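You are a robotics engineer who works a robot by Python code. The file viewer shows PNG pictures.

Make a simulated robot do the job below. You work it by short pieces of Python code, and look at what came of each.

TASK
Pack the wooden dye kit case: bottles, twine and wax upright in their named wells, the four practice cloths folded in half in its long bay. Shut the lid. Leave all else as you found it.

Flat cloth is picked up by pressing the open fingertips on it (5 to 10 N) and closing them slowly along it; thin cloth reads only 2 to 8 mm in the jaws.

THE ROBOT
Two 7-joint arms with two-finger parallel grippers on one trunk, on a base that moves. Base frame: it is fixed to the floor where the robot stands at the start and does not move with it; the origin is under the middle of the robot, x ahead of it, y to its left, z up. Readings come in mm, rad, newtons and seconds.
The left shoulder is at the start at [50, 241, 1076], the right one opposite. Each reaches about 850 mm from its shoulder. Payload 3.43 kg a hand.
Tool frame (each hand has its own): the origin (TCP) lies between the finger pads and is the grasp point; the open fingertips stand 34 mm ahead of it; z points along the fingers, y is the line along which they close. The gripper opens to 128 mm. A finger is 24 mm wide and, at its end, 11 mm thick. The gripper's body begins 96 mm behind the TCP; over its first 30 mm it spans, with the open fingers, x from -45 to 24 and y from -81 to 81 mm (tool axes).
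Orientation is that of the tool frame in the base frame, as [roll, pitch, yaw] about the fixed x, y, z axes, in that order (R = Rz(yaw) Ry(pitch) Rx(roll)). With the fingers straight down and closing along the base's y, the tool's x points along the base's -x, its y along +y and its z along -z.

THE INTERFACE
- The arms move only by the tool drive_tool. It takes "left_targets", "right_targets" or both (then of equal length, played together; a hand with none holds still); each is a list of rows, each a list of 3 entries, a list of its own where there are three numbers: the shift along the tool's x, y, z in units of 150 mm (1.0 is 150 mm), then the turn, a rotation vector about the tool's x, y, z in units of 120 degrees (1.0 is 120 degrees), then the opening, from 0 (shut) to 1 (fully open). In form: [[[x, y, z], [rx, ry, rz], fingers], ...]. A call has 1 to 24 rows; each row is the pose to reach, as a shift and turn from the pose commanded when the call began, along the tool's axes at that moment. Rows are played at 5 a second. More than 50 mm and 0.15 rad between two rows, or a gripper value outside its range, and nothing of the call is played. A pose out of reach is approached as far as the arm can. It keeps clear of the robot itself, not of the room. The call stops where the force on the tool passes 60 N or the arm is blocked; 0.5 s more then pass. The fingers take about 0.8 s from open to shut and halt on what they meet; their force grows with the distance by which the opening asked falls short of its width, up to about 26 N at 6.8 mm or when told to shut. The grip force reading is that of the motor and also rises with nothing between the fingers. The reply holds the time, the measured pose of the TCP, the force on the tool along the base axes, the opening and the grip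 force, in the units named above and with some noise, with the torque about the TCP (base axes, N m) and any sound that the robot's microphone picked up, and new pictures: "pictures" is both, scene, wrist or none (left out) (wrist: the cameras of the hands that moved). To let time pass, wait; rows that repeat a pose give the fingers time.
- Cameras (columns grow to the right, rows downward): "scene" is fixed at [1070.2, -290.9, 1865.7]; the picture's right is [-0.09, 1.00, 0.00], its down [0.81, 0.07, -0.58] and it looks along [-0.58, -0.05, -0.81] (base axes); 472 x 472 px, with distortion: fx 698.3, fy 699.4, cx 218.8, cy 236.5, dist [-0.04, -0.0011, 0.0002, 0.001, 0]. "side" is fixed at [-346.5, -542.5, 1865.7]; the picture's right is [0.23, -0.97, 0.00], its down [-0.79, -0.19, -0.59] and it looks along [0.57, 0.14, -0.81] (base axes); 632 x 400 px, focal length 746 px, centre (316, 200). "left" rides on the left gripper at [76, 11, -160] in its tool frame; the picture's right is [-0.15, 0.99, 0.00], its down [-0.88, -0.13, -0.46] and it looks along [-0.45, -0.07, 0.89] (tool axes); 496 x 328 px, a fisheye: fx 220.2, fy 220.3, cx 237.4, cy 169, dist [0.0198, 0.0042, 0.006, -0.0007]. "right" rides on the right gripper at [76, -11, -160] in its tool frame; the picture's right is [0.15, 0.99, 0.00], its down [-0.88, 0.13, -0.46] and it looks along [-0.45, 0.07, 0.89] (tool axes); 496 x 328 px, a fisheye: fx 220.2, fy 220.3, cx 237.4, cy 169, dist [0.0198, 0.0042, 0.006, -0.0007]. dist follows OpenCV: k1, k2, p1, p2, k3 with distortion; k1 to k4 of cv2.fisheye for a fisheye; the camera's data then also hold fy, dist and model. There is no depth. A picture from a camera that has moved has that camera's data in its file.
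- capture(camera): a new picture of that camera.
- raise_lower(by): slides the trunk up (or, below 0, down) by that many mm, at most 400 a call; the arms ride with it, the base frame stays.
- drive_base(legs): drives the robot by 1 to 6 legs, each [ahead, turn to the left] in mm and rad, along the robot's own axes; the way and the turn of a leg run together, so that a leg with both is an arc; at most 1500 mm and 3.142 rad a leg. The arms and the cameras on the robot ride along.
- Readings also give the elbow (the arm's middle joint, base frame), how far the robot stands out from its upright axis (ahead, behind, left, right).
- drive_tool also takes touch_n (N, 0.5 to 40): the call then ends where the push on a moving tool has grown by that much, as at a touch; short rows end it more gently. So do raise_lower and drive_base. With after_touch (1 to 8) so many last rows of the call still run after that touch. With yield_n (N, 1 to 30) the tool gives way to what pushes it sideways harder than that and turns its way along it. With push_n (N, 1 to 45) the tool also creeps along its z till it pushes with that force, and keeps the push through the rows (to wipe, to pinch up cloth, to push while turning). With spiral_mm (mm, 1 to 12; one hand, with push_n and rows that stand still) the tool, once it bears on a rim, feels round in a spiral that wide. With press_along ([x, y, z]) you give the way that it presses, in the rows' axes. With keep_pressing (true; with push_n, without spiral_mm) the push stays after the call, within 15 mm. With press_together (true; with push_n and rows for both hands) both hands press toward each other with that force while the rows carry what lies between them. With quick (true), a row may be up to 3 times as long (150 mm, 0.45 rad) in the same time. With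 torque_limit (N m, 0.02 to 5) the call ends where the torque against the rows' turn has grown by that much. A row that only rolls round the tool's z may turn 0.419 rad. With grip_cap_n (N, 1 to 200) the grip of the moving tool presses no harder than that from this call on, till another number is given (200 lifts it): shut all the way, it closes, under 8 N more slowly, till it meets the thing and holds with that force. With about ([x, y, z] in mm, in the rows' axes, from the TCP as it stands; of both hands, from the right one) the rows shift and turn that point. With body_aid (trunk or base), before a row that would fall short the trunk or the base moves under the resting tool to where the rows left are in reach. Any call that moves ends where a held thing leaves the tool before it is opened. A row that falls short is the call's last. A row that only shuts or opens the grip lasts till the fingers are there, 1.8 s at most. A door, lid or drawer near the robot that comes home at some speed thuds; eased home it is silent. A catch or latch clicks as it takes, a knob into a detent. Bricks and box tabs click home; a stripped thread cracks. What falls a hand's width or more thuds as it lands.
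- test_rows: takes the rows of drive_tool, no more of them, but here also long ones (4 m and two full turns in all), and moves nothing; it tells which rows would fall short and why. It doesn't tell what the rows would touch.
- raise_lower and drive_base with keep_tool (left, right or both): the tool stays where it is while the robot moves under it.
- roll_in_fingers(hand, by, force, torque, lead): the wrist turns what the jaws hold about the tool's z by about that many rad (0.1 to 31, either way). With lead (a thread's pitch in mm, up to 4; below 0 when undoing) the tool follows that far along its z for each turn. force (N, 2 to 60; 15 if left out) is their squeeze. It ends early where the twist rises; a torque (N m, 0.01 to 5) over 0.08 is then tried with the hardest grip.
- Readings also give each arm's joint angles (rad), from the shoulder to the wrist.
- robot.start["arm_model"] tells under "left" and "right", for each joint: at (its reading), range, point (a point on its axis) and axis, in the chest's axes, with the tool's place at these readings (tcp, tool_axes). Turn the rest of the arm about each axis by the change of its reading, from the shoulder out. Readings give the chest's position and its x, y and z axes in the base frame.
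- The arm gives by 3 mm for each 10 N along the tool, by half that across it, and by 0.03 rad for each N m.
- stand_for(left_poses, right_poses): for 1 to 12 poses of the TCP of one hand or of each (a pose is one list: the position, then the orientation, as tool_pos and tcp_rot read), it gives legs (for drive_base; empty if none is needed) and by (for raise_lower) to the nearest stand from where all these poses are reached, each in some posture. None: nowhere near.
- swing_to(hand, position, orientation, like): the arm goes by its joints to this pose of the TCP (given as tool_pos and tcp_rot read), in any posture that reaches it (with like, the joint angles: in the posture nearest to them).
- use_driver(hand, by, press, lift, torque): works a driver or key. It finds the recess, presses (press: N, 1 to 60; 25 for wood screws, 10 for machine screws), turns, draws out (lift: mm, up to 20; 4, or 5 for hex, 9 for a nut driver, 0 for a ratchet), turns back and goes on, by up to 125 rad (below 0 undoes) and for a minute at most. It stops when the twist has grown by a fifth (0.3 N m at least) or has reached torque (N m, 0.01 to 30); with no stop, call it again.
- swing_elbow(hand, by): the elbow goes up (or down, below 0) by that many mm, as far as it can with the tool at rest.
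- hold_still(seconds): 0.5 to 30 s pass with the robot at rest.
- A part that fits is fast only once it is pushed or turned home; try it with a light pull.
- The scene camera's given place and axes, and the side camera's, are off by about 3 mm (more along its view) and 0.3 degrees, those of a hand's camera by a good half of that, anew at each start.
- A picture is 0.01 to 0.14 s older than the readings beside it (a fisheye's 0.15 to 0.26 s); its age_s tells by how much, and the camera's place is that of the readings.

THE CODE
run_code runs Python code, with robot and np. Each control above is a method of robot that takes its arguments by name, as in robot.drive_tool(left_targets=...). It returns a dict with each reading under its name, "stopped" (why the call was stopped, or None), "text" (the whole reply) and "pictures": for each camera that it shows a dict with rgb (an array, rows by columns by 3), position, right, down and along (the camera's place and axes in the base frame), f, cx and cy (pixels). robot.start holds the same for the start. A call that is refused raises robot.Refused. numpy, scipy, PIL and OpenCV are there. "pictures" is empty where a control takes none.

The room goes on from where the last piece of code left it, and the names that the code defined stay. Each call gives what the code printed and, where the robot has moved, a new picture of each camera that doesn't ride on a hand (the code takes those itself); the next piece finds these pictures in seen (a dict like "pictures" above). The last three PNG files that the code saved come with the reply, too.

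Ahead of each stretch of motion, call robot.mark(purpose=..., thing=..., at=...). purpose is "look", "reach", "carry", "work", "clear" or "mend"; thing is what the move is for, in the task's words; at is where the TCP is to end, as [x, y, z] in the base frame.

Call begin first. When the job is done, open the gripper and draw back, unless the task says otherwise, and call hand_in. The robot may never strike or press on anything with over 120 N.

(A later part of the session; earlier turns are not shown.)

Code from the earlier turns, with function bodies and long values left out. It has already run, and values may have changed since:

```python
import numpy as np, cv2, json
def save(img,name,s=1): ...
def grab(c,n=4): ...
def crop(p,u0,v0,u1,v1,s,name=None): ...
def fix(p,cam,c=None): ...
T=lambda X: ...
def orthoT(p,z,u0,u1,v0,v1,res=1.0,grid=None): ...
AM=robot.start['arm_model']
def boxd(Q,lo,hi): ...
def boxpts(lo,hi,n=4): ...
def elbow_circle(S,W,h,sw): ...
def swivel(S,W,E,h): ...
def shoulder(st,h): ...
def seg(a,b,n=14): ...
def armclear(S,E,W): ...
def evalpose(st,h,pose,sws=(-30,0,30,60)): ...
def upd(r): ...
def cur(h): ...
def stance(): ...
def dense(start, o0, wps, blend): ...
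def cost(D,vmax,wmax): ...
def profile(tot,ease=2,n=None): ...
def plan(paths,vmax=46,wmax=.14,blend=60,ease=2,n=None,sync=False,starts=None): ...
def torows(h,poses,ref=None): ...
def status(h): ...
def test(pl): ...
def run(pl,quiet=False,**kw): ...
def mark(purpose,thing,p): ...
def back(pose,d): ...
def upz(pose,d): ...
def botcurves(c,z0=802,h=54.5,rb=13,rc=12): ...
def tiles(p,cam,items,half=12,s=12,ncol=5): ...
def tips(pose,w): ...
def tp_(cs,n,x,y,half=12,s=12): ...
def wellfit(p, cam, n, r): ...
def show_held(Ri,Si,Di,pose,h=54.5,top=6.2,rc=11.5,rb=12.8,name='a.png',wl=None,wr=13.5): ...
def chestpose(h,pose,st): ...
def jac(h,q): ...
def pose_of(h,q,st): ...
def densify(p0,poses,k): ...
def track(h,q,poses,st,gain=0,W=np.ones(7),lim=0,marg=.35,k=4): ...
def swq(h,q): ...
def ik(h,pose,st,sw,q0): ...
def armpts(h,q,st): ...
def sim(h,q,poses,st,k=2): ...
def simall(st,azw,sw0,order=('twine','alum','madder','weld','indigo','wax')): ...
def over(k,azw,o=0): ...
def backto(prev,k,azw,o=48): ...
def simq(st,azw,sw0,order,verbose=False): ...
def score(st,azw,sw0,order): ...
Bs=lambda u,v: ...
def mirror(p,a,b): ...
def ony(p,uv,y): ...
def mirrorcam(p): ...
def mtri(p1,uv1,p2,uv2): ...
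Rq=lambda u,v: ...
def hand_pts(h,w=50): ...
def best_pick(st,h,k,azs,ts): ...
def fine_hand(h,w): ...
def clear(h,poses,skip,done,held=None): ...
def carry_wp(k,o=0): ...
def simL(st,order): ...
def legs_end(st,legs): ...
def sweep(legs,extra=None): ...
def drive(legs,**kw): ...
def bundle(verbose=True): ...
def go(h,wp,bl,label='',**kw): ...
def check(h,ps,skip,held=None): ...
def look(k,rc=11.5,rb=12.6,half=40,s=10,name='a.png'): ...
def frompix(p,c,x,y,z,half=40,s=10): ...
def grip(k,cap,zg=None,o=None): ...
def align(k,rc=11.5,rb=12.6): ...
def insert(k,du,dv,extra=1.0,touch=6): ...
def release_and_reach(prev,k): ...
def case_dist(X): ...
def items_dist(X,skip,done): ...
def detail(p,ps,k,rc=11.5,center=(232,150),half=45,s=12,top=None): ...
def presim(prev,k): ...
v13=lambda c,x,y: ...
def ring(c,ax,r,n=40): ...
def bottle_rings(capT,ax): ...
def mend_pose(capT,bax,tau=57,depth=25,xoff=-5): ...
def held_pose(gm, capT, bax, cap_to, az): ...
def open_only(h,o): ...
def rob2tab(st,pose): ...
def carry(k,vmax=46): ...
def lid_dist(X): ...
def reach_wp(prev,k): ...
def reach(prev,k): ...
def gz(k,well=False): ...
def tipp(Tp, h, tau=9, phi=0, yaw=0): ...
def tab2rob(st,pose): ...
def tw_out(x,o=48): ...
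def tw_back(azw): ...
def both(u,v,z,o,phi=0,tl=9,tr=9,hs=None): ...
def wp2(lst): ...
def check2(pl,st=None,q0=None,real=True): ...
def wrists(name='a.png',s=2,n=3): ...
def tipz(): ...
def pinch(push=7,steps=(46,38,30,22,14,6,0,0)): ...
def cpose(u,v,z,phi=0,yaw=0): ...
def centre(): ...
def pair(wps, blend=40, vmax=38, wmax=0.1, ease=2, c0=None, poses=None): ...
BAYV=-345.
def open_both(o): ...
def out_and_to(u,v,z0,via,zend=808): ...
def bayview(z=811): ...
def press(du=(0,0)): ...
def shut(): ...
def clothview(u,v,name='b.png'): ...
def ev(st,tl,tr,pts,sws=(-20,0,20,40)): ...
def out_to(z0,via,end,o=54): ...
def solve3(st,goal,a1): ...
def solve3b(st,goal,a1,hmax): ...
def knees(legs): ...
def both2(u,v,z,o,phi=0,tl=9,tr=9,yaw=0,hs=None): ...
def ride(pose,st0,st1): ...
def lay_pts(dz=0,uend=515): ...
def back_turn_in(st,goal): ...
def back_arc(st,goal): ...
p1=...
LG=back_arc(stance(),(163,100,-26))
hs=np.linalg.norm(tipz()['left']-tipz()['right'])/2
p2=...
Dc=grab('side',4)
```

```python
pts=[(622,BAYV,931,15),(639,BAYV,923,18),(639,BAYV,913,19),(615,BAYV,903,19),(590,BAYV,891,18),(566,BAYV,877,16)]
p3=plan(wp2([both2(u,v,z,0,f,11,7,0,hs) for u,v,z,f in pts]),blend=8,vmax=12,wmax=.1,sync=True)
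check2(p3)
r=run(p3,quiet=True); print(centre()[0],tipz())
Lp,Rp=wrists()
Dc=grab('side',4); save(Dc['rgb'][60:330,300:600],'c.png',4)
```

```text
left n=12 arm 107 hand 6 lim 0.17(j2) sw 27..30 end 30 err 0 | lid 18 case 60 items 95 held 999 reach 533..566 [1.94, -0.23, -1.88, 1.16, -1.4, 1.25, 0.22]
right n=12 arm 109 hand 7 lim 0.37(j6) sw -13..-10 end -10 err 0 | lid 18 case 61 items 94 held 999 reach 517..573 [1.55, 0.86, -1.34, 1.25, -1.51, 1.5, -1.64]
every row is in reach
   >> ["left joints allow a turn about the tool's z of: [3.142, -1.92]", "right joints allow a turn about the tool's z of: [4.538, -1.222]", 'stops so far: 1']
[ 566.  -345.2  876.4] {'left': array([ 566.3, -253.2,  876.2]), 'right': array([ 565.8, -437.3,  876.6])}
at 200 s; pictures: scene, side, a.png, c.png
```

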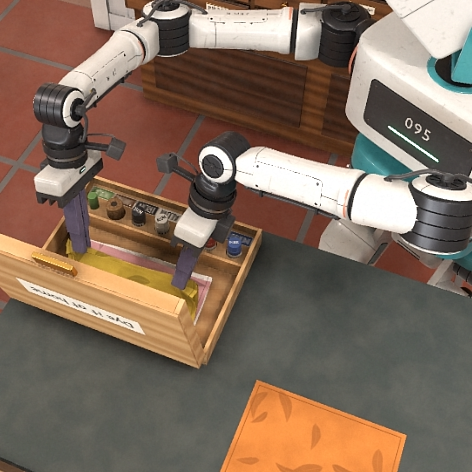

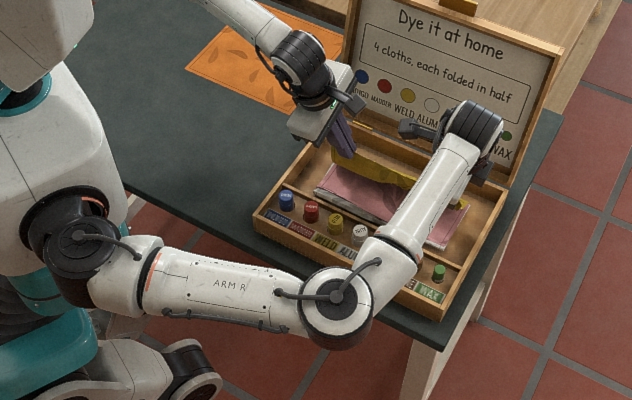

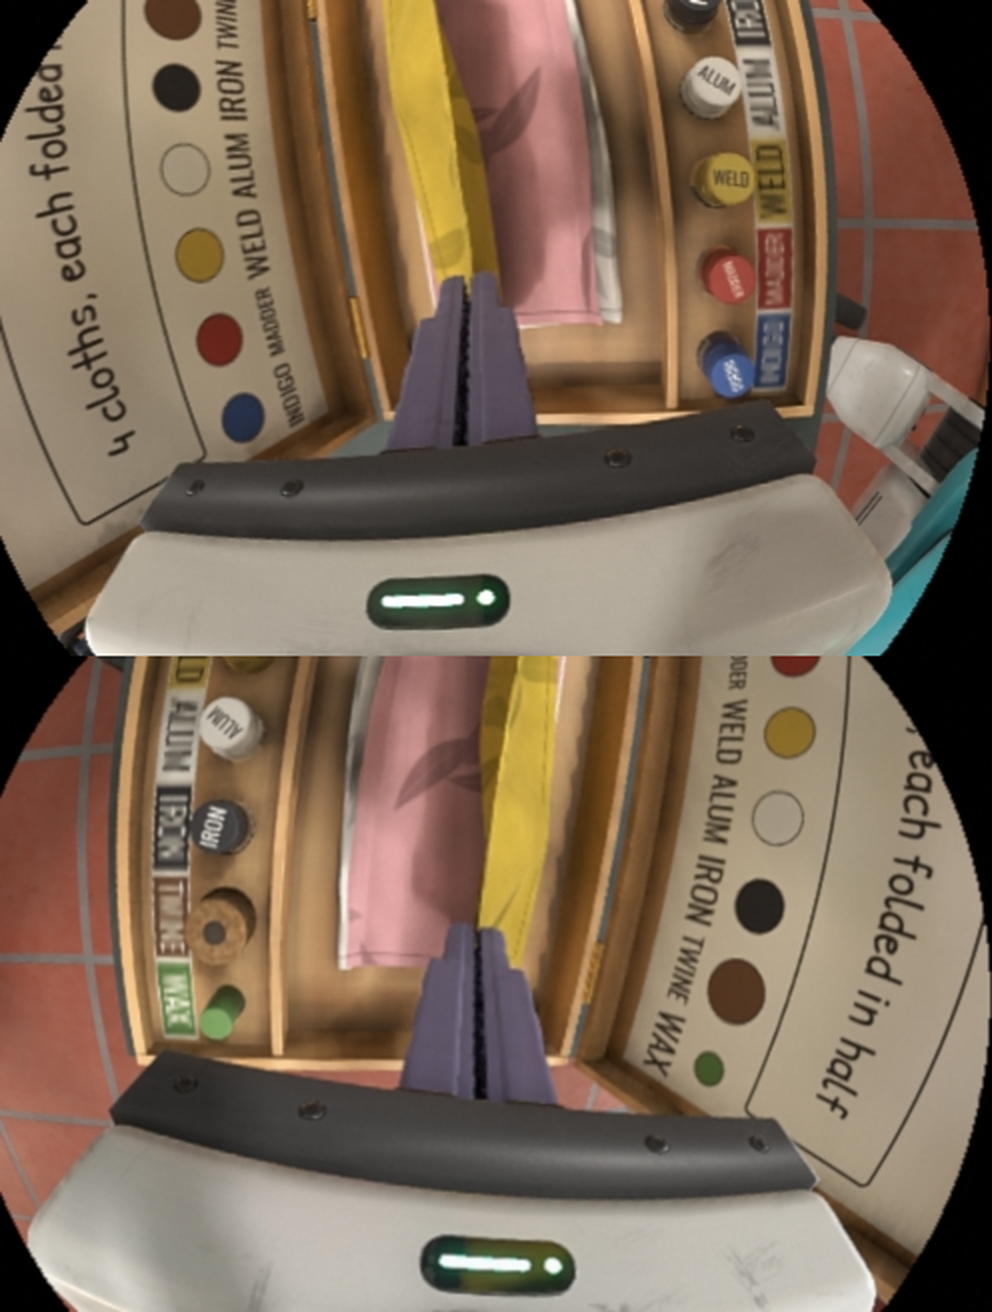

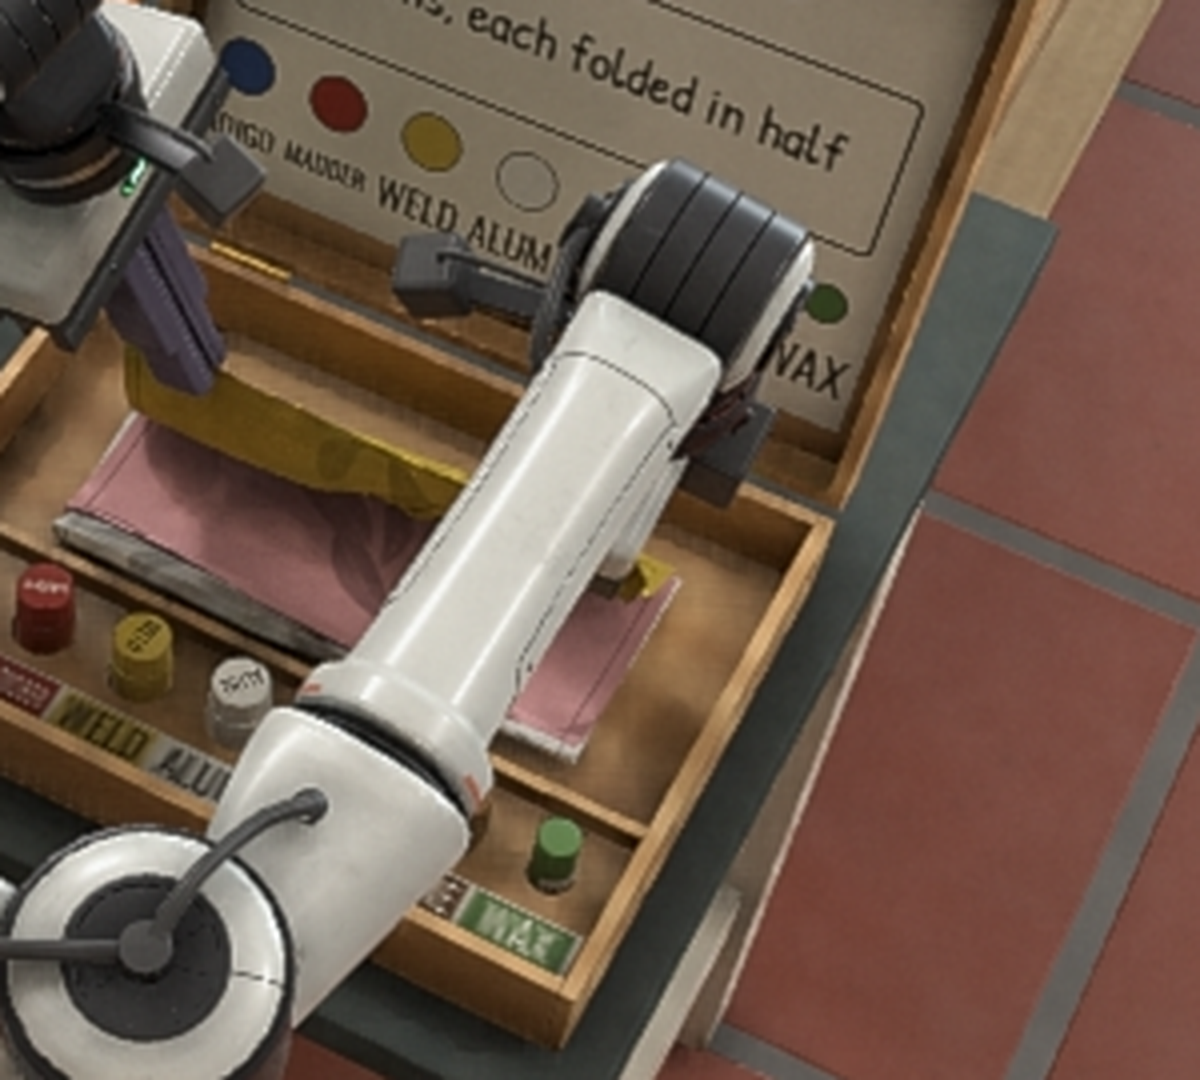

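```python
pts=[(541,BAYV,856,15),(514,BAYV,833,14)]
p4=plan(wp2([both2(u,v,z,0,f,11,7,0,hs) for u,v,z,f in pts]),blend=10,vmax=14,wmax=.1,sync=True)
check2(p4)
r=run(p4,quiet=True); print(centre()[0],tipz())
Lp,Rp=wrists()
Dc=grab('side',4); save(Dc['rgb'][60:330,300:600],'c.png',4)
save(np.hstack([orthoT(fix(Lp,'left'),815,455,665,-530,-160,.5,20),orthoT(fix(Rp,'right'),815,455,665,-530,-160,.5,20)]),'b.png')
```

```text
left n=7 arm 161 hand 72 lim 0.13(j2) sw 30..30 end 30 err 0 | lid 84 case 22 items 30 held 999 reach 517..532 [1.9, -0.27, -1.9, 1.26, -1.43, 1.19, 0.37]
right n=7 arm 163 hand 73 lim 0.52(j6) sw -11..-7 end -7 err 0 | lid 84 case 22 items 28 held 999 reach 482..514 [1.46, 1.01, -1.36, 1.45, -1.52, 1.44, -1.61]
every row is in reach
   >> ["left joints allow a turn about the tool's z of: [3.316, -0.349]", "right joints allow a turn about the tool's z of: [4.538, -1.396]", 'stops so far: 1']
[ 513.9 -345.2  833.5] {'left': array([ 514.5, -253.3,  833.3]), 'right': array([ 513.4, -437. ,  833.8])}
at 201 s; pictures: scene, side, a.png, c.png, b.png
```

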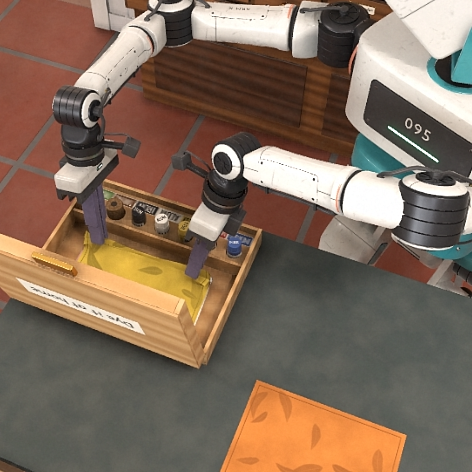

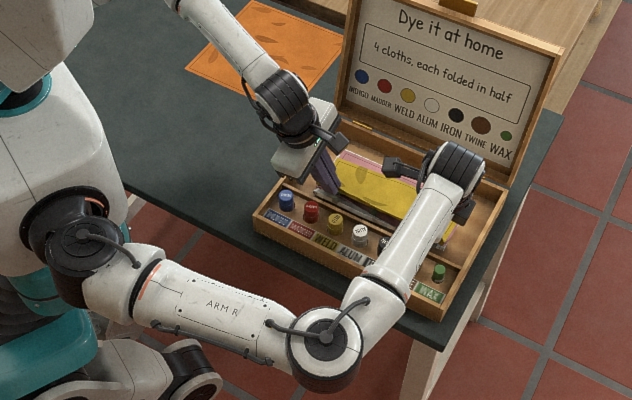

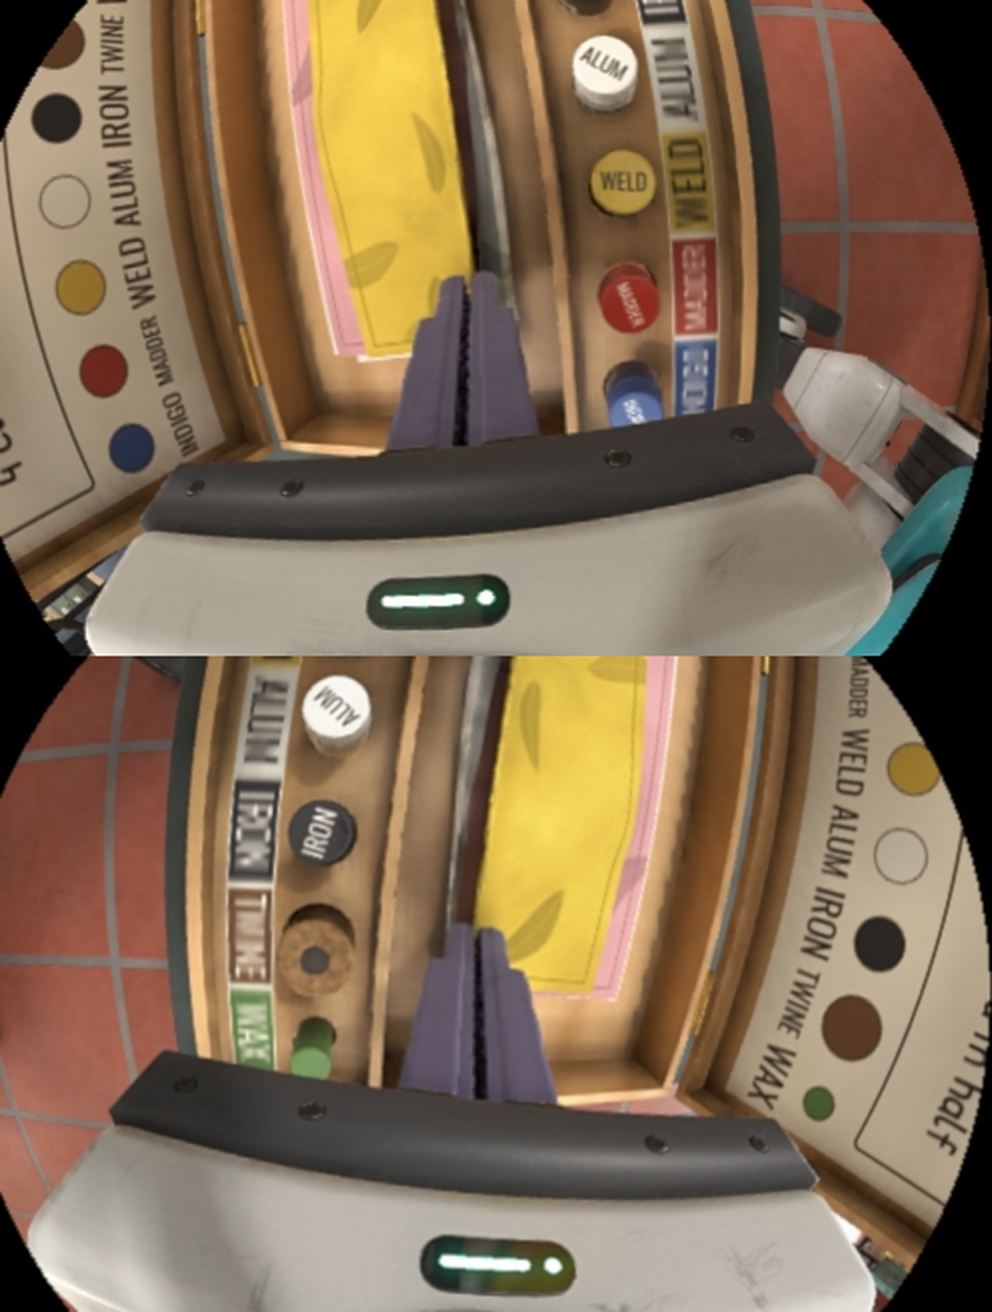

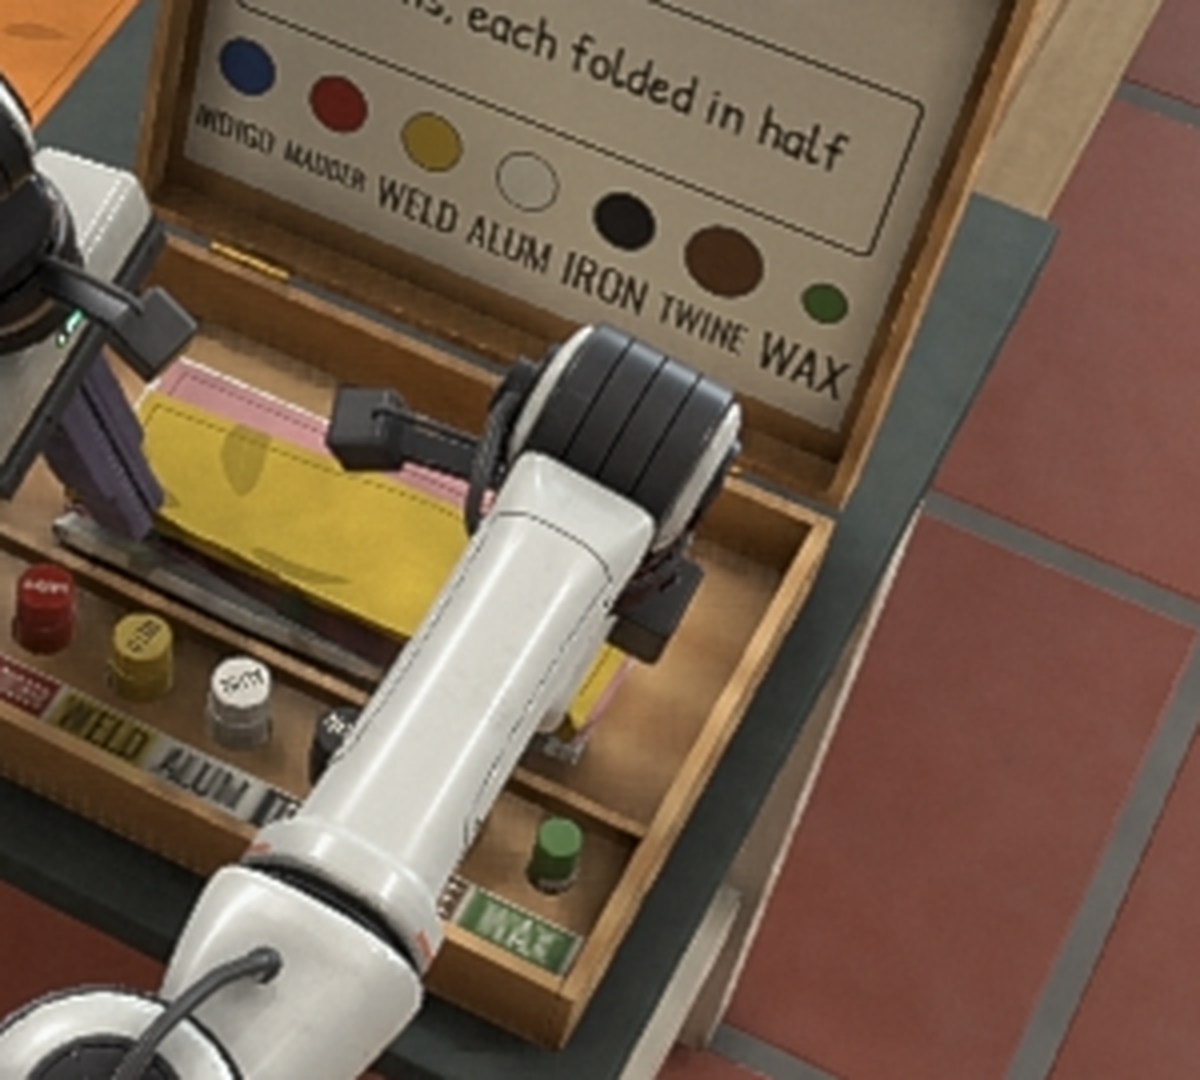

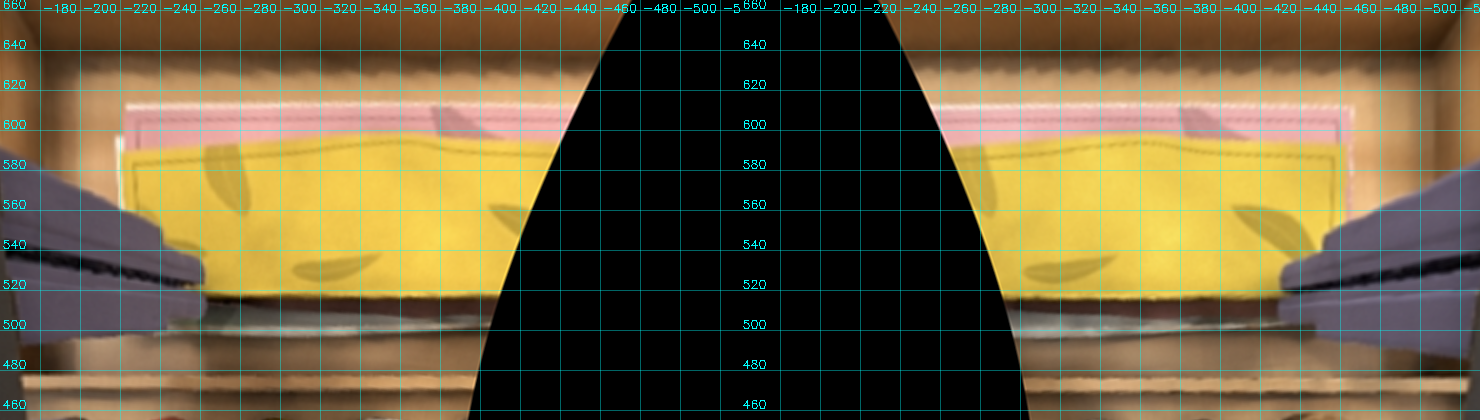

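```python
Lp,Rp=grab('left',8),grab('right',8); Dc=grab('side',8)
save(np.hstack([crop(Lp,130,0,260,190,5),crop(Rp,220,0,350,190,5)]),'a.png')
save(np.vstack([orthoT(fix(Lp,'left'),815,500,630,-480,-210,.22,20),orthoT(fix(Rp,'right'),815,500,630,-480,-210,.22,20)]),'b.png')
save(crop(Dc,320,140,470,250,9),'c.png')
print(T(Lp['position']),T(Rp['position']))
```

```text
[ 453.8 -290.  1029.4] [ 453.4 -386.2 1026.8]
at 201 s; pictures: a.png, b.png, c.png
```

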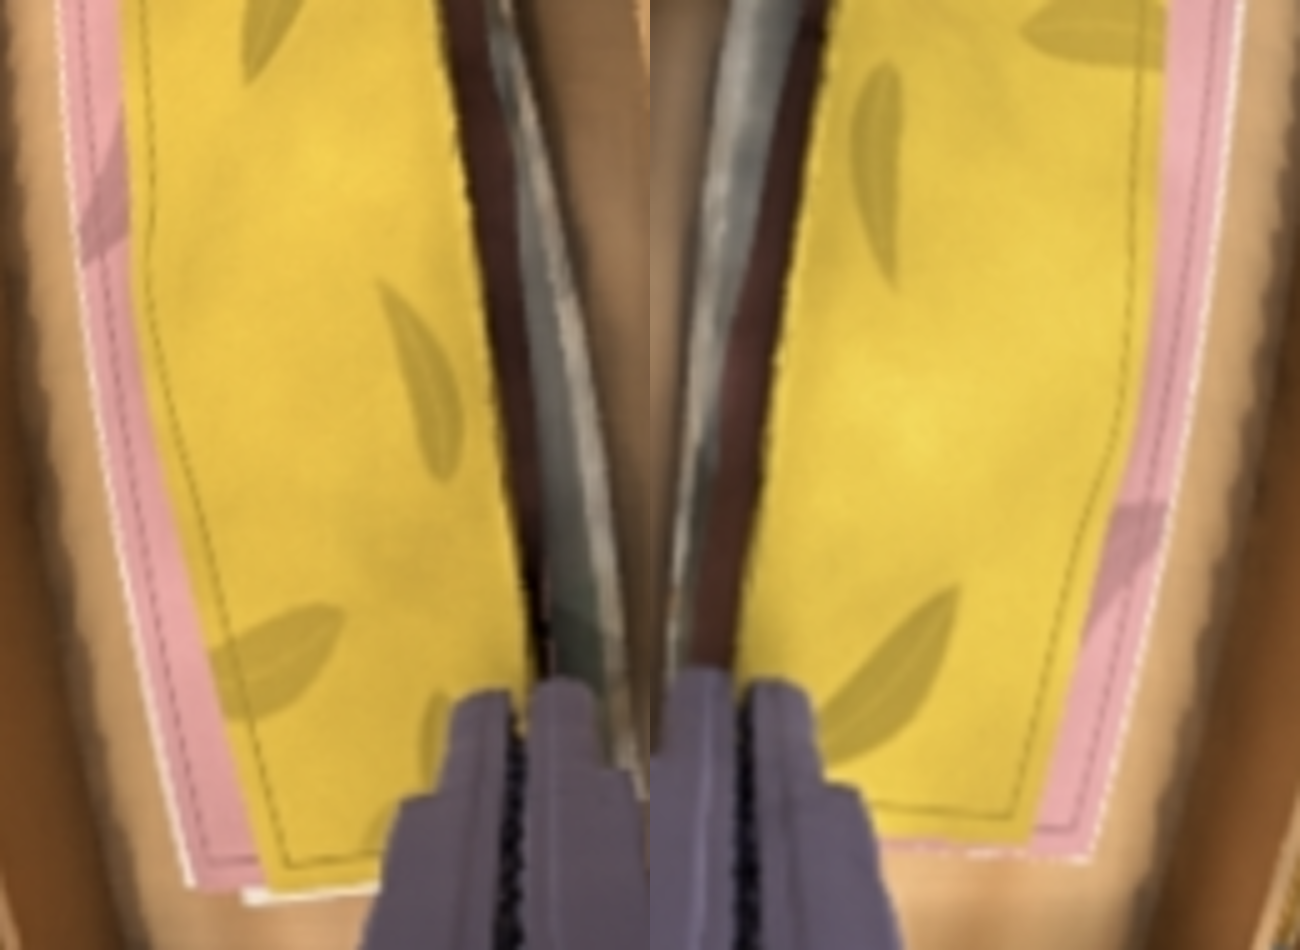

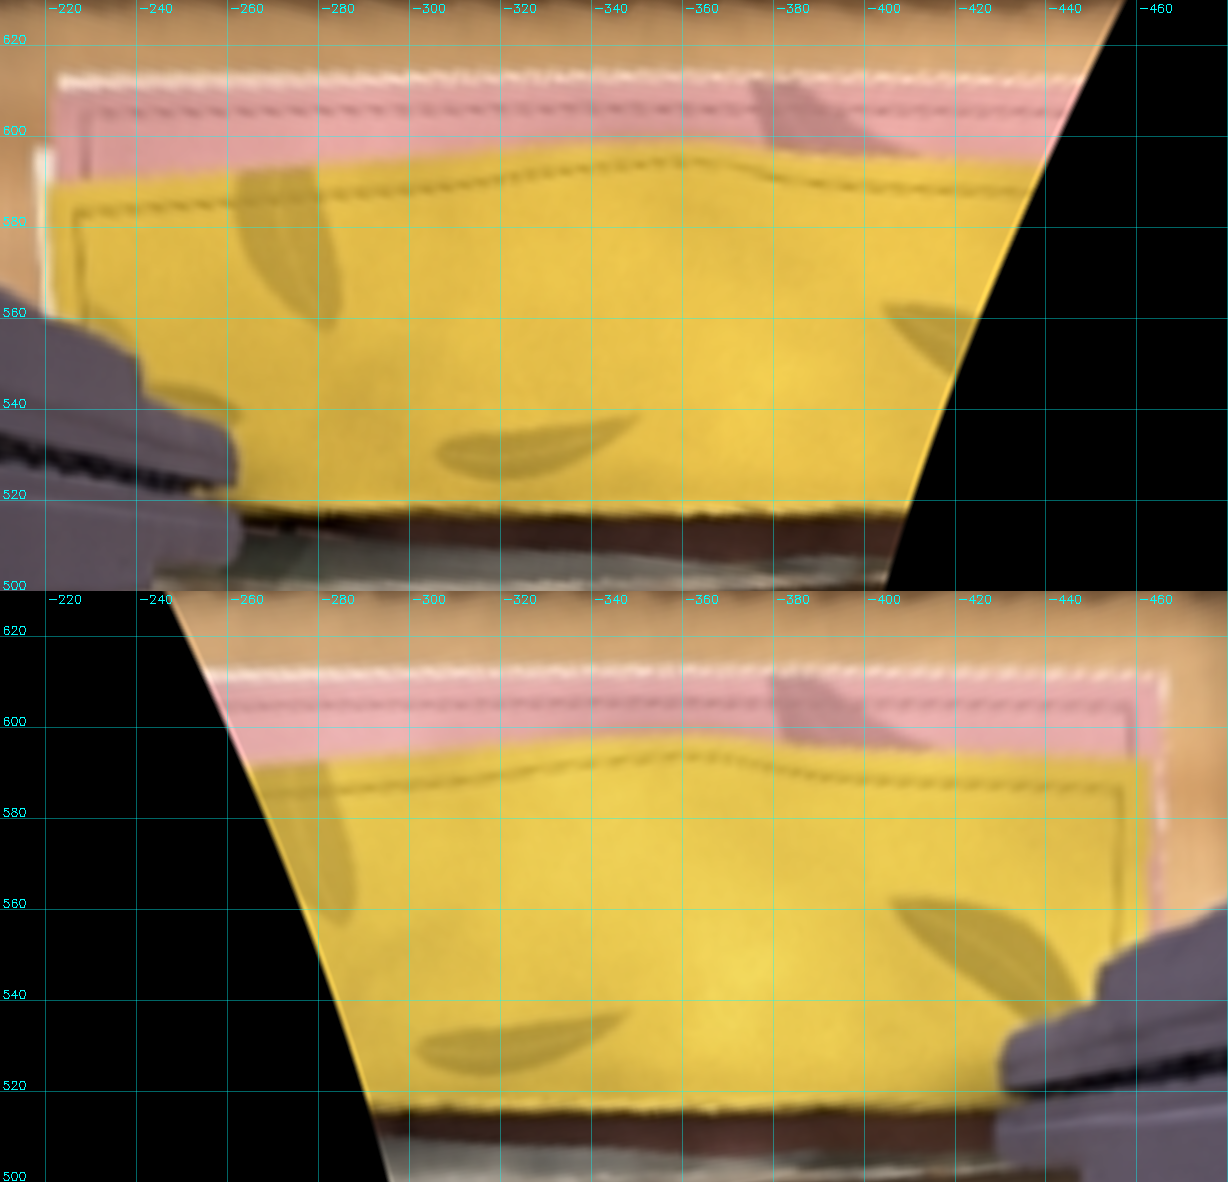

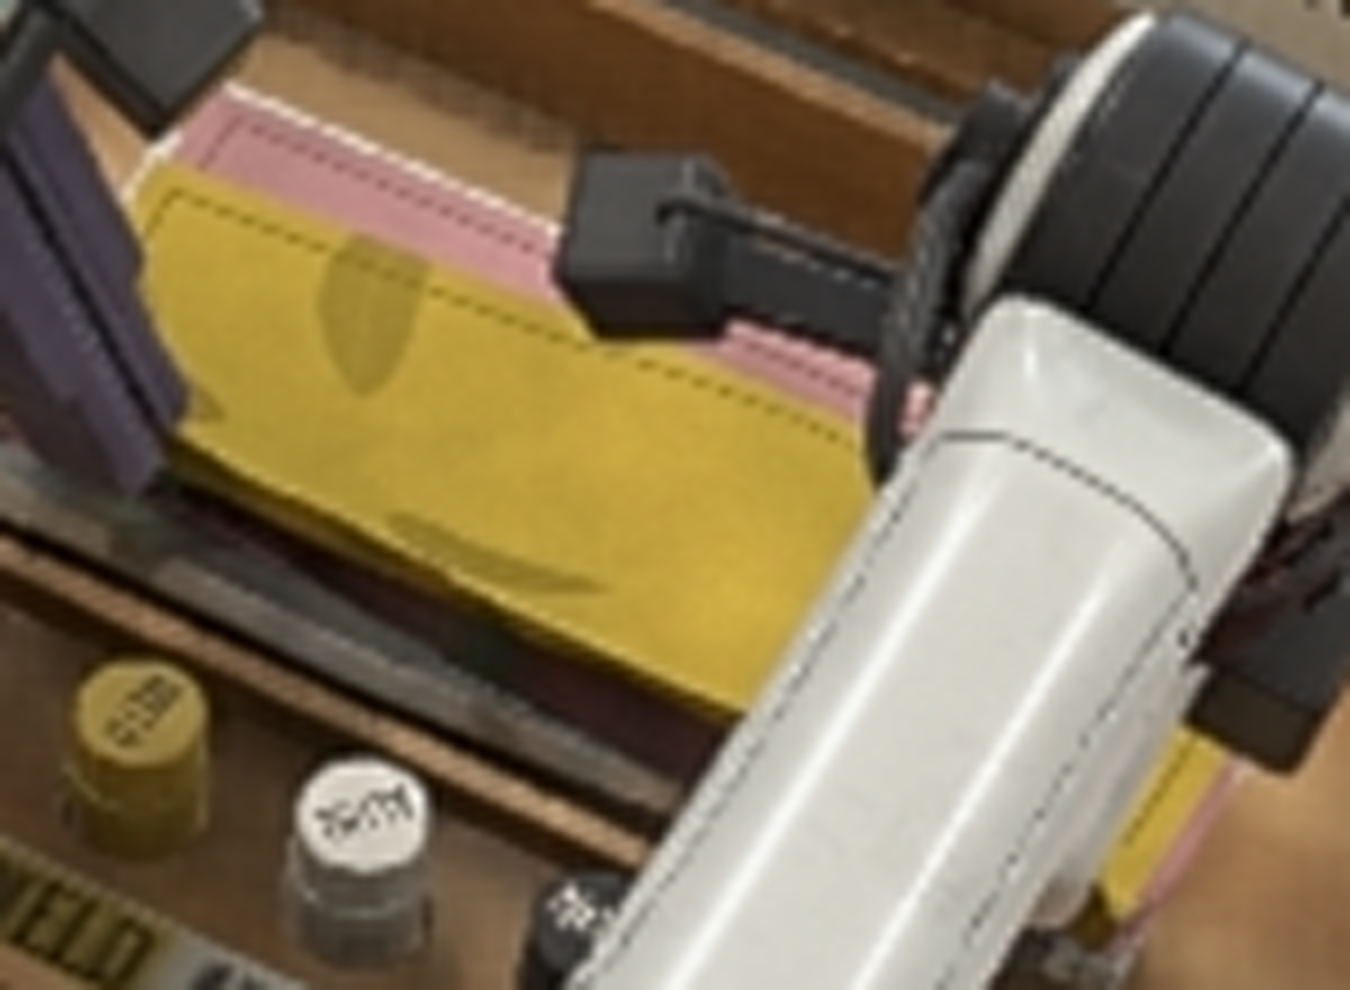

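```python
st0=stance(); LG=[[8,np.radians(-3-st0[2])]]; st1=(*legs_end(st0,LG),st0[3]); print(st1)
pl=out_to(833,[both2(525,-290,948,44,7,13,5,-5)],both2(548,-150,945,54,0,18,0,-22.8))
q1=check2(pl)
s={h:ride(pl[h][-1],st0,st1) for h in AM}; print({h:s[h][0] for h in AM})
p2=plan(wp2([both2(745,41.4,890,54,0,18,0),both2(770,41.4,850,54,0,18,0),both2(770,41.4,810,54,0,18,0)]),blend=[60,22],vmax=42,sync=True,starts=s)
q2=check2(p2,st1,q1,False)
for t in np.linspace(0,1,6):
    sx=(*legs_end(st0,[[8*t,LG[0][1]*t]]),st0[3]); h='right'; P=ride(pl[h][-1],st0,sx)
    print(np.round(sx,0),round(armclear(*armpts(h,q1[h],sx))),round(lid_dist(P[0]+hand_pts(h,54)@P[1].T).min()))
```

```text
(np.float64(167.4920017019949), np.float64(98.72720219004611), np.float64(-3.000000000000001), np.float64(1077.1))
left n=12 arm 151 hand 85 lim 0.09(j2) sw 9..34 end 9 err 0 | lid 85 case 11 items 20 held 999 reach 436..516 [1.93, 0.54, -1.65, 1.68, -1.13, 1.35, -0.38]
right n=12 arm 165 hand 115 lim 0.18(j6) sw -12..-4 end -4 err 0 | lid 115 case 11 items 18 held 999 reach 446..487 [1.77, 0.58, -1.41, 1.64, -1.38, 1.83, -0.53]
every row is in reach
{'left': array([622.5, 120.6, 977.3]), 'right': array([622.7, -72.9, 979. ])}
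left n=8 arm 326 hand 250 lim 0.64(j6) sw 8..9 end 8 err 0 | lid 250 case 6 items 349 held 999 reach 444..553 [1.63, 0.32, -1.72, 1.01, -1.21, 1.28, -0.89]
right n=8 arm 26 hand 62 lim 0.19(j6) sw -4..-0 end -0 err 0 | lid 62 case 10 items 217 held 999 reach 455..573 [1.57, 0.19, -1.57, 0.84, -1.57, 1.58, -0.98]
[ 160.  101.  -26. 1077.] 165 115
[ 161.  100.  -21. 1077.] 142 88
[ 163.  100.  -17. 1077.] 121 65
[ 164.   99.  -12. 1077.] 106 50
[ 166.   99.   -8. 1077.] 102 43
[ 167.   99.   -3. 1077.] 110 72
at 201 s; pictures: scene, side
```

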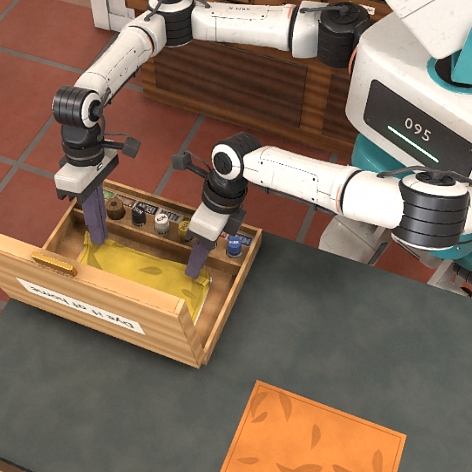

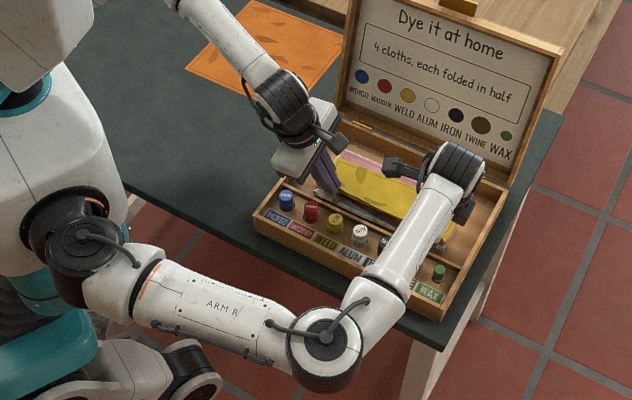

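```python
mark('clear','yellow practice cloth',[548,-150,978])
open_both(28)
pl=out_to(833,[both2(525,-290,948,44,7,13,5,-5)],both2(545,-148,945,54,0,18,0,-22.8))
r=run(pl)
Dc,Sc=bayview(817)
LG=[[8,float(np.radians(-3-stance()[2]))]]; sweep(LG); print(knees(LG))
```

```text
t 202.1 None [27.9, 27.7]
t 205.8 stopped: None | stance [ 160.   100.8  -25.9 1078.1]
left tcp [583.9 -54.5 978.3] G [580.8 -62.  953.1] F [ 0.1 -1.1 -0.3] w 54.8 grip 0.1 
    q [1.68, 0.52, -1.31, 1.7, -1.35, 1.57, -0.28] elbow [ 618.7  299.2 1113. ] swivel -8 reach 432 armclear 171
    err [-0.6 -0.5  1. ] [0.04, -0.23, 0.19]
right tcp [ 509.3 -232.9  979.2] G [ 509.1 -232.8  952.7] F [1.3 0.1 0.9] w 54.8 grip 0.2 
    q [1.82, 0.59, -1.47, 1.65, -1.34, 1.79, -0.54] elbow [ 264.6 -391.9 1146. ] swivel -1 reach 443 armclear 167
    err [-0.2 -0.5  0.2] [0.02, 0.34, 0.33]
   >> ["left joints allow a turn about the tool's z of: [2.618, -3.316]", "right joints allow a turn about the tool's z of: [3.665, -2.443]", 'stops so far: 1']
sweep (hand-lid, hand-other, arm-lid) {'left': array([102., 131., 171.]), 'right': array([ 44.,  87., 104.])} body reaches u=325 end [167.7  98.8  -3. ]
112.37161867519598
at 206 s; pictures: scene, side, b.png
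```

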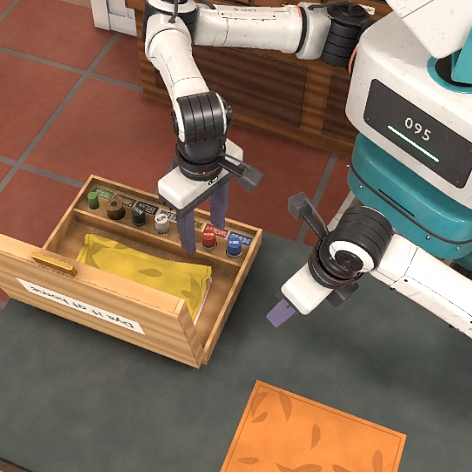

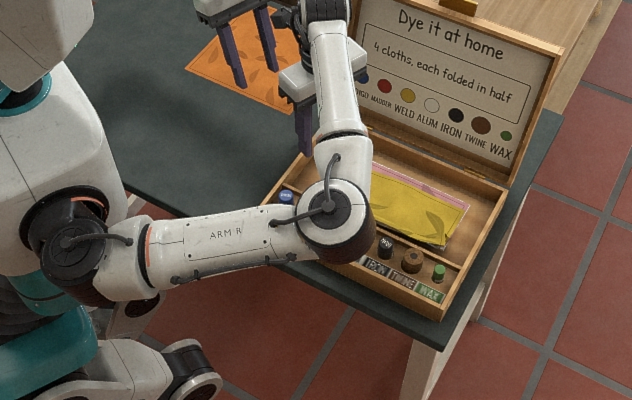

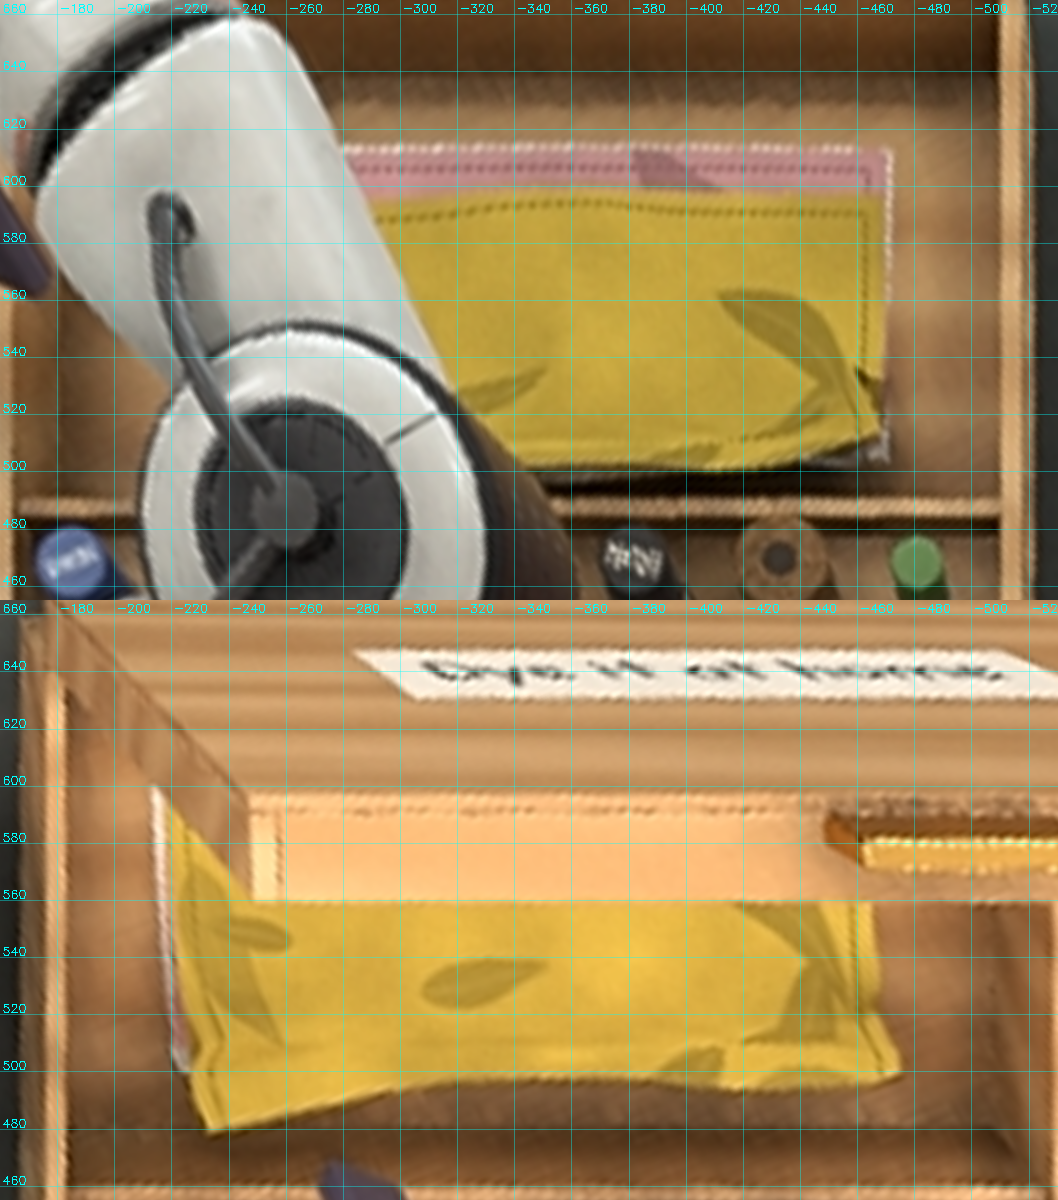

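```python
mark('reach','orange practice cloth',[770,41.4,836])
r=drive(LG)
Dc=grab('side',8); Sc=grab('scene',8)
save(np.vstack([crop(Dc,300,135,480,260,7),crop(Sc,55,215,235,325,7)]),'c.png')
Lp,Rp=wrists()
```

```text
t 207.7 stopped: None | stance [ 166.8   98.9   -2.9 1078.1] stands out [530.0, 280.0, 440.0, 460.0]
   >> ['stops so far: 1']
at 208 s; pictures: scene, side, c.png, a.png
```

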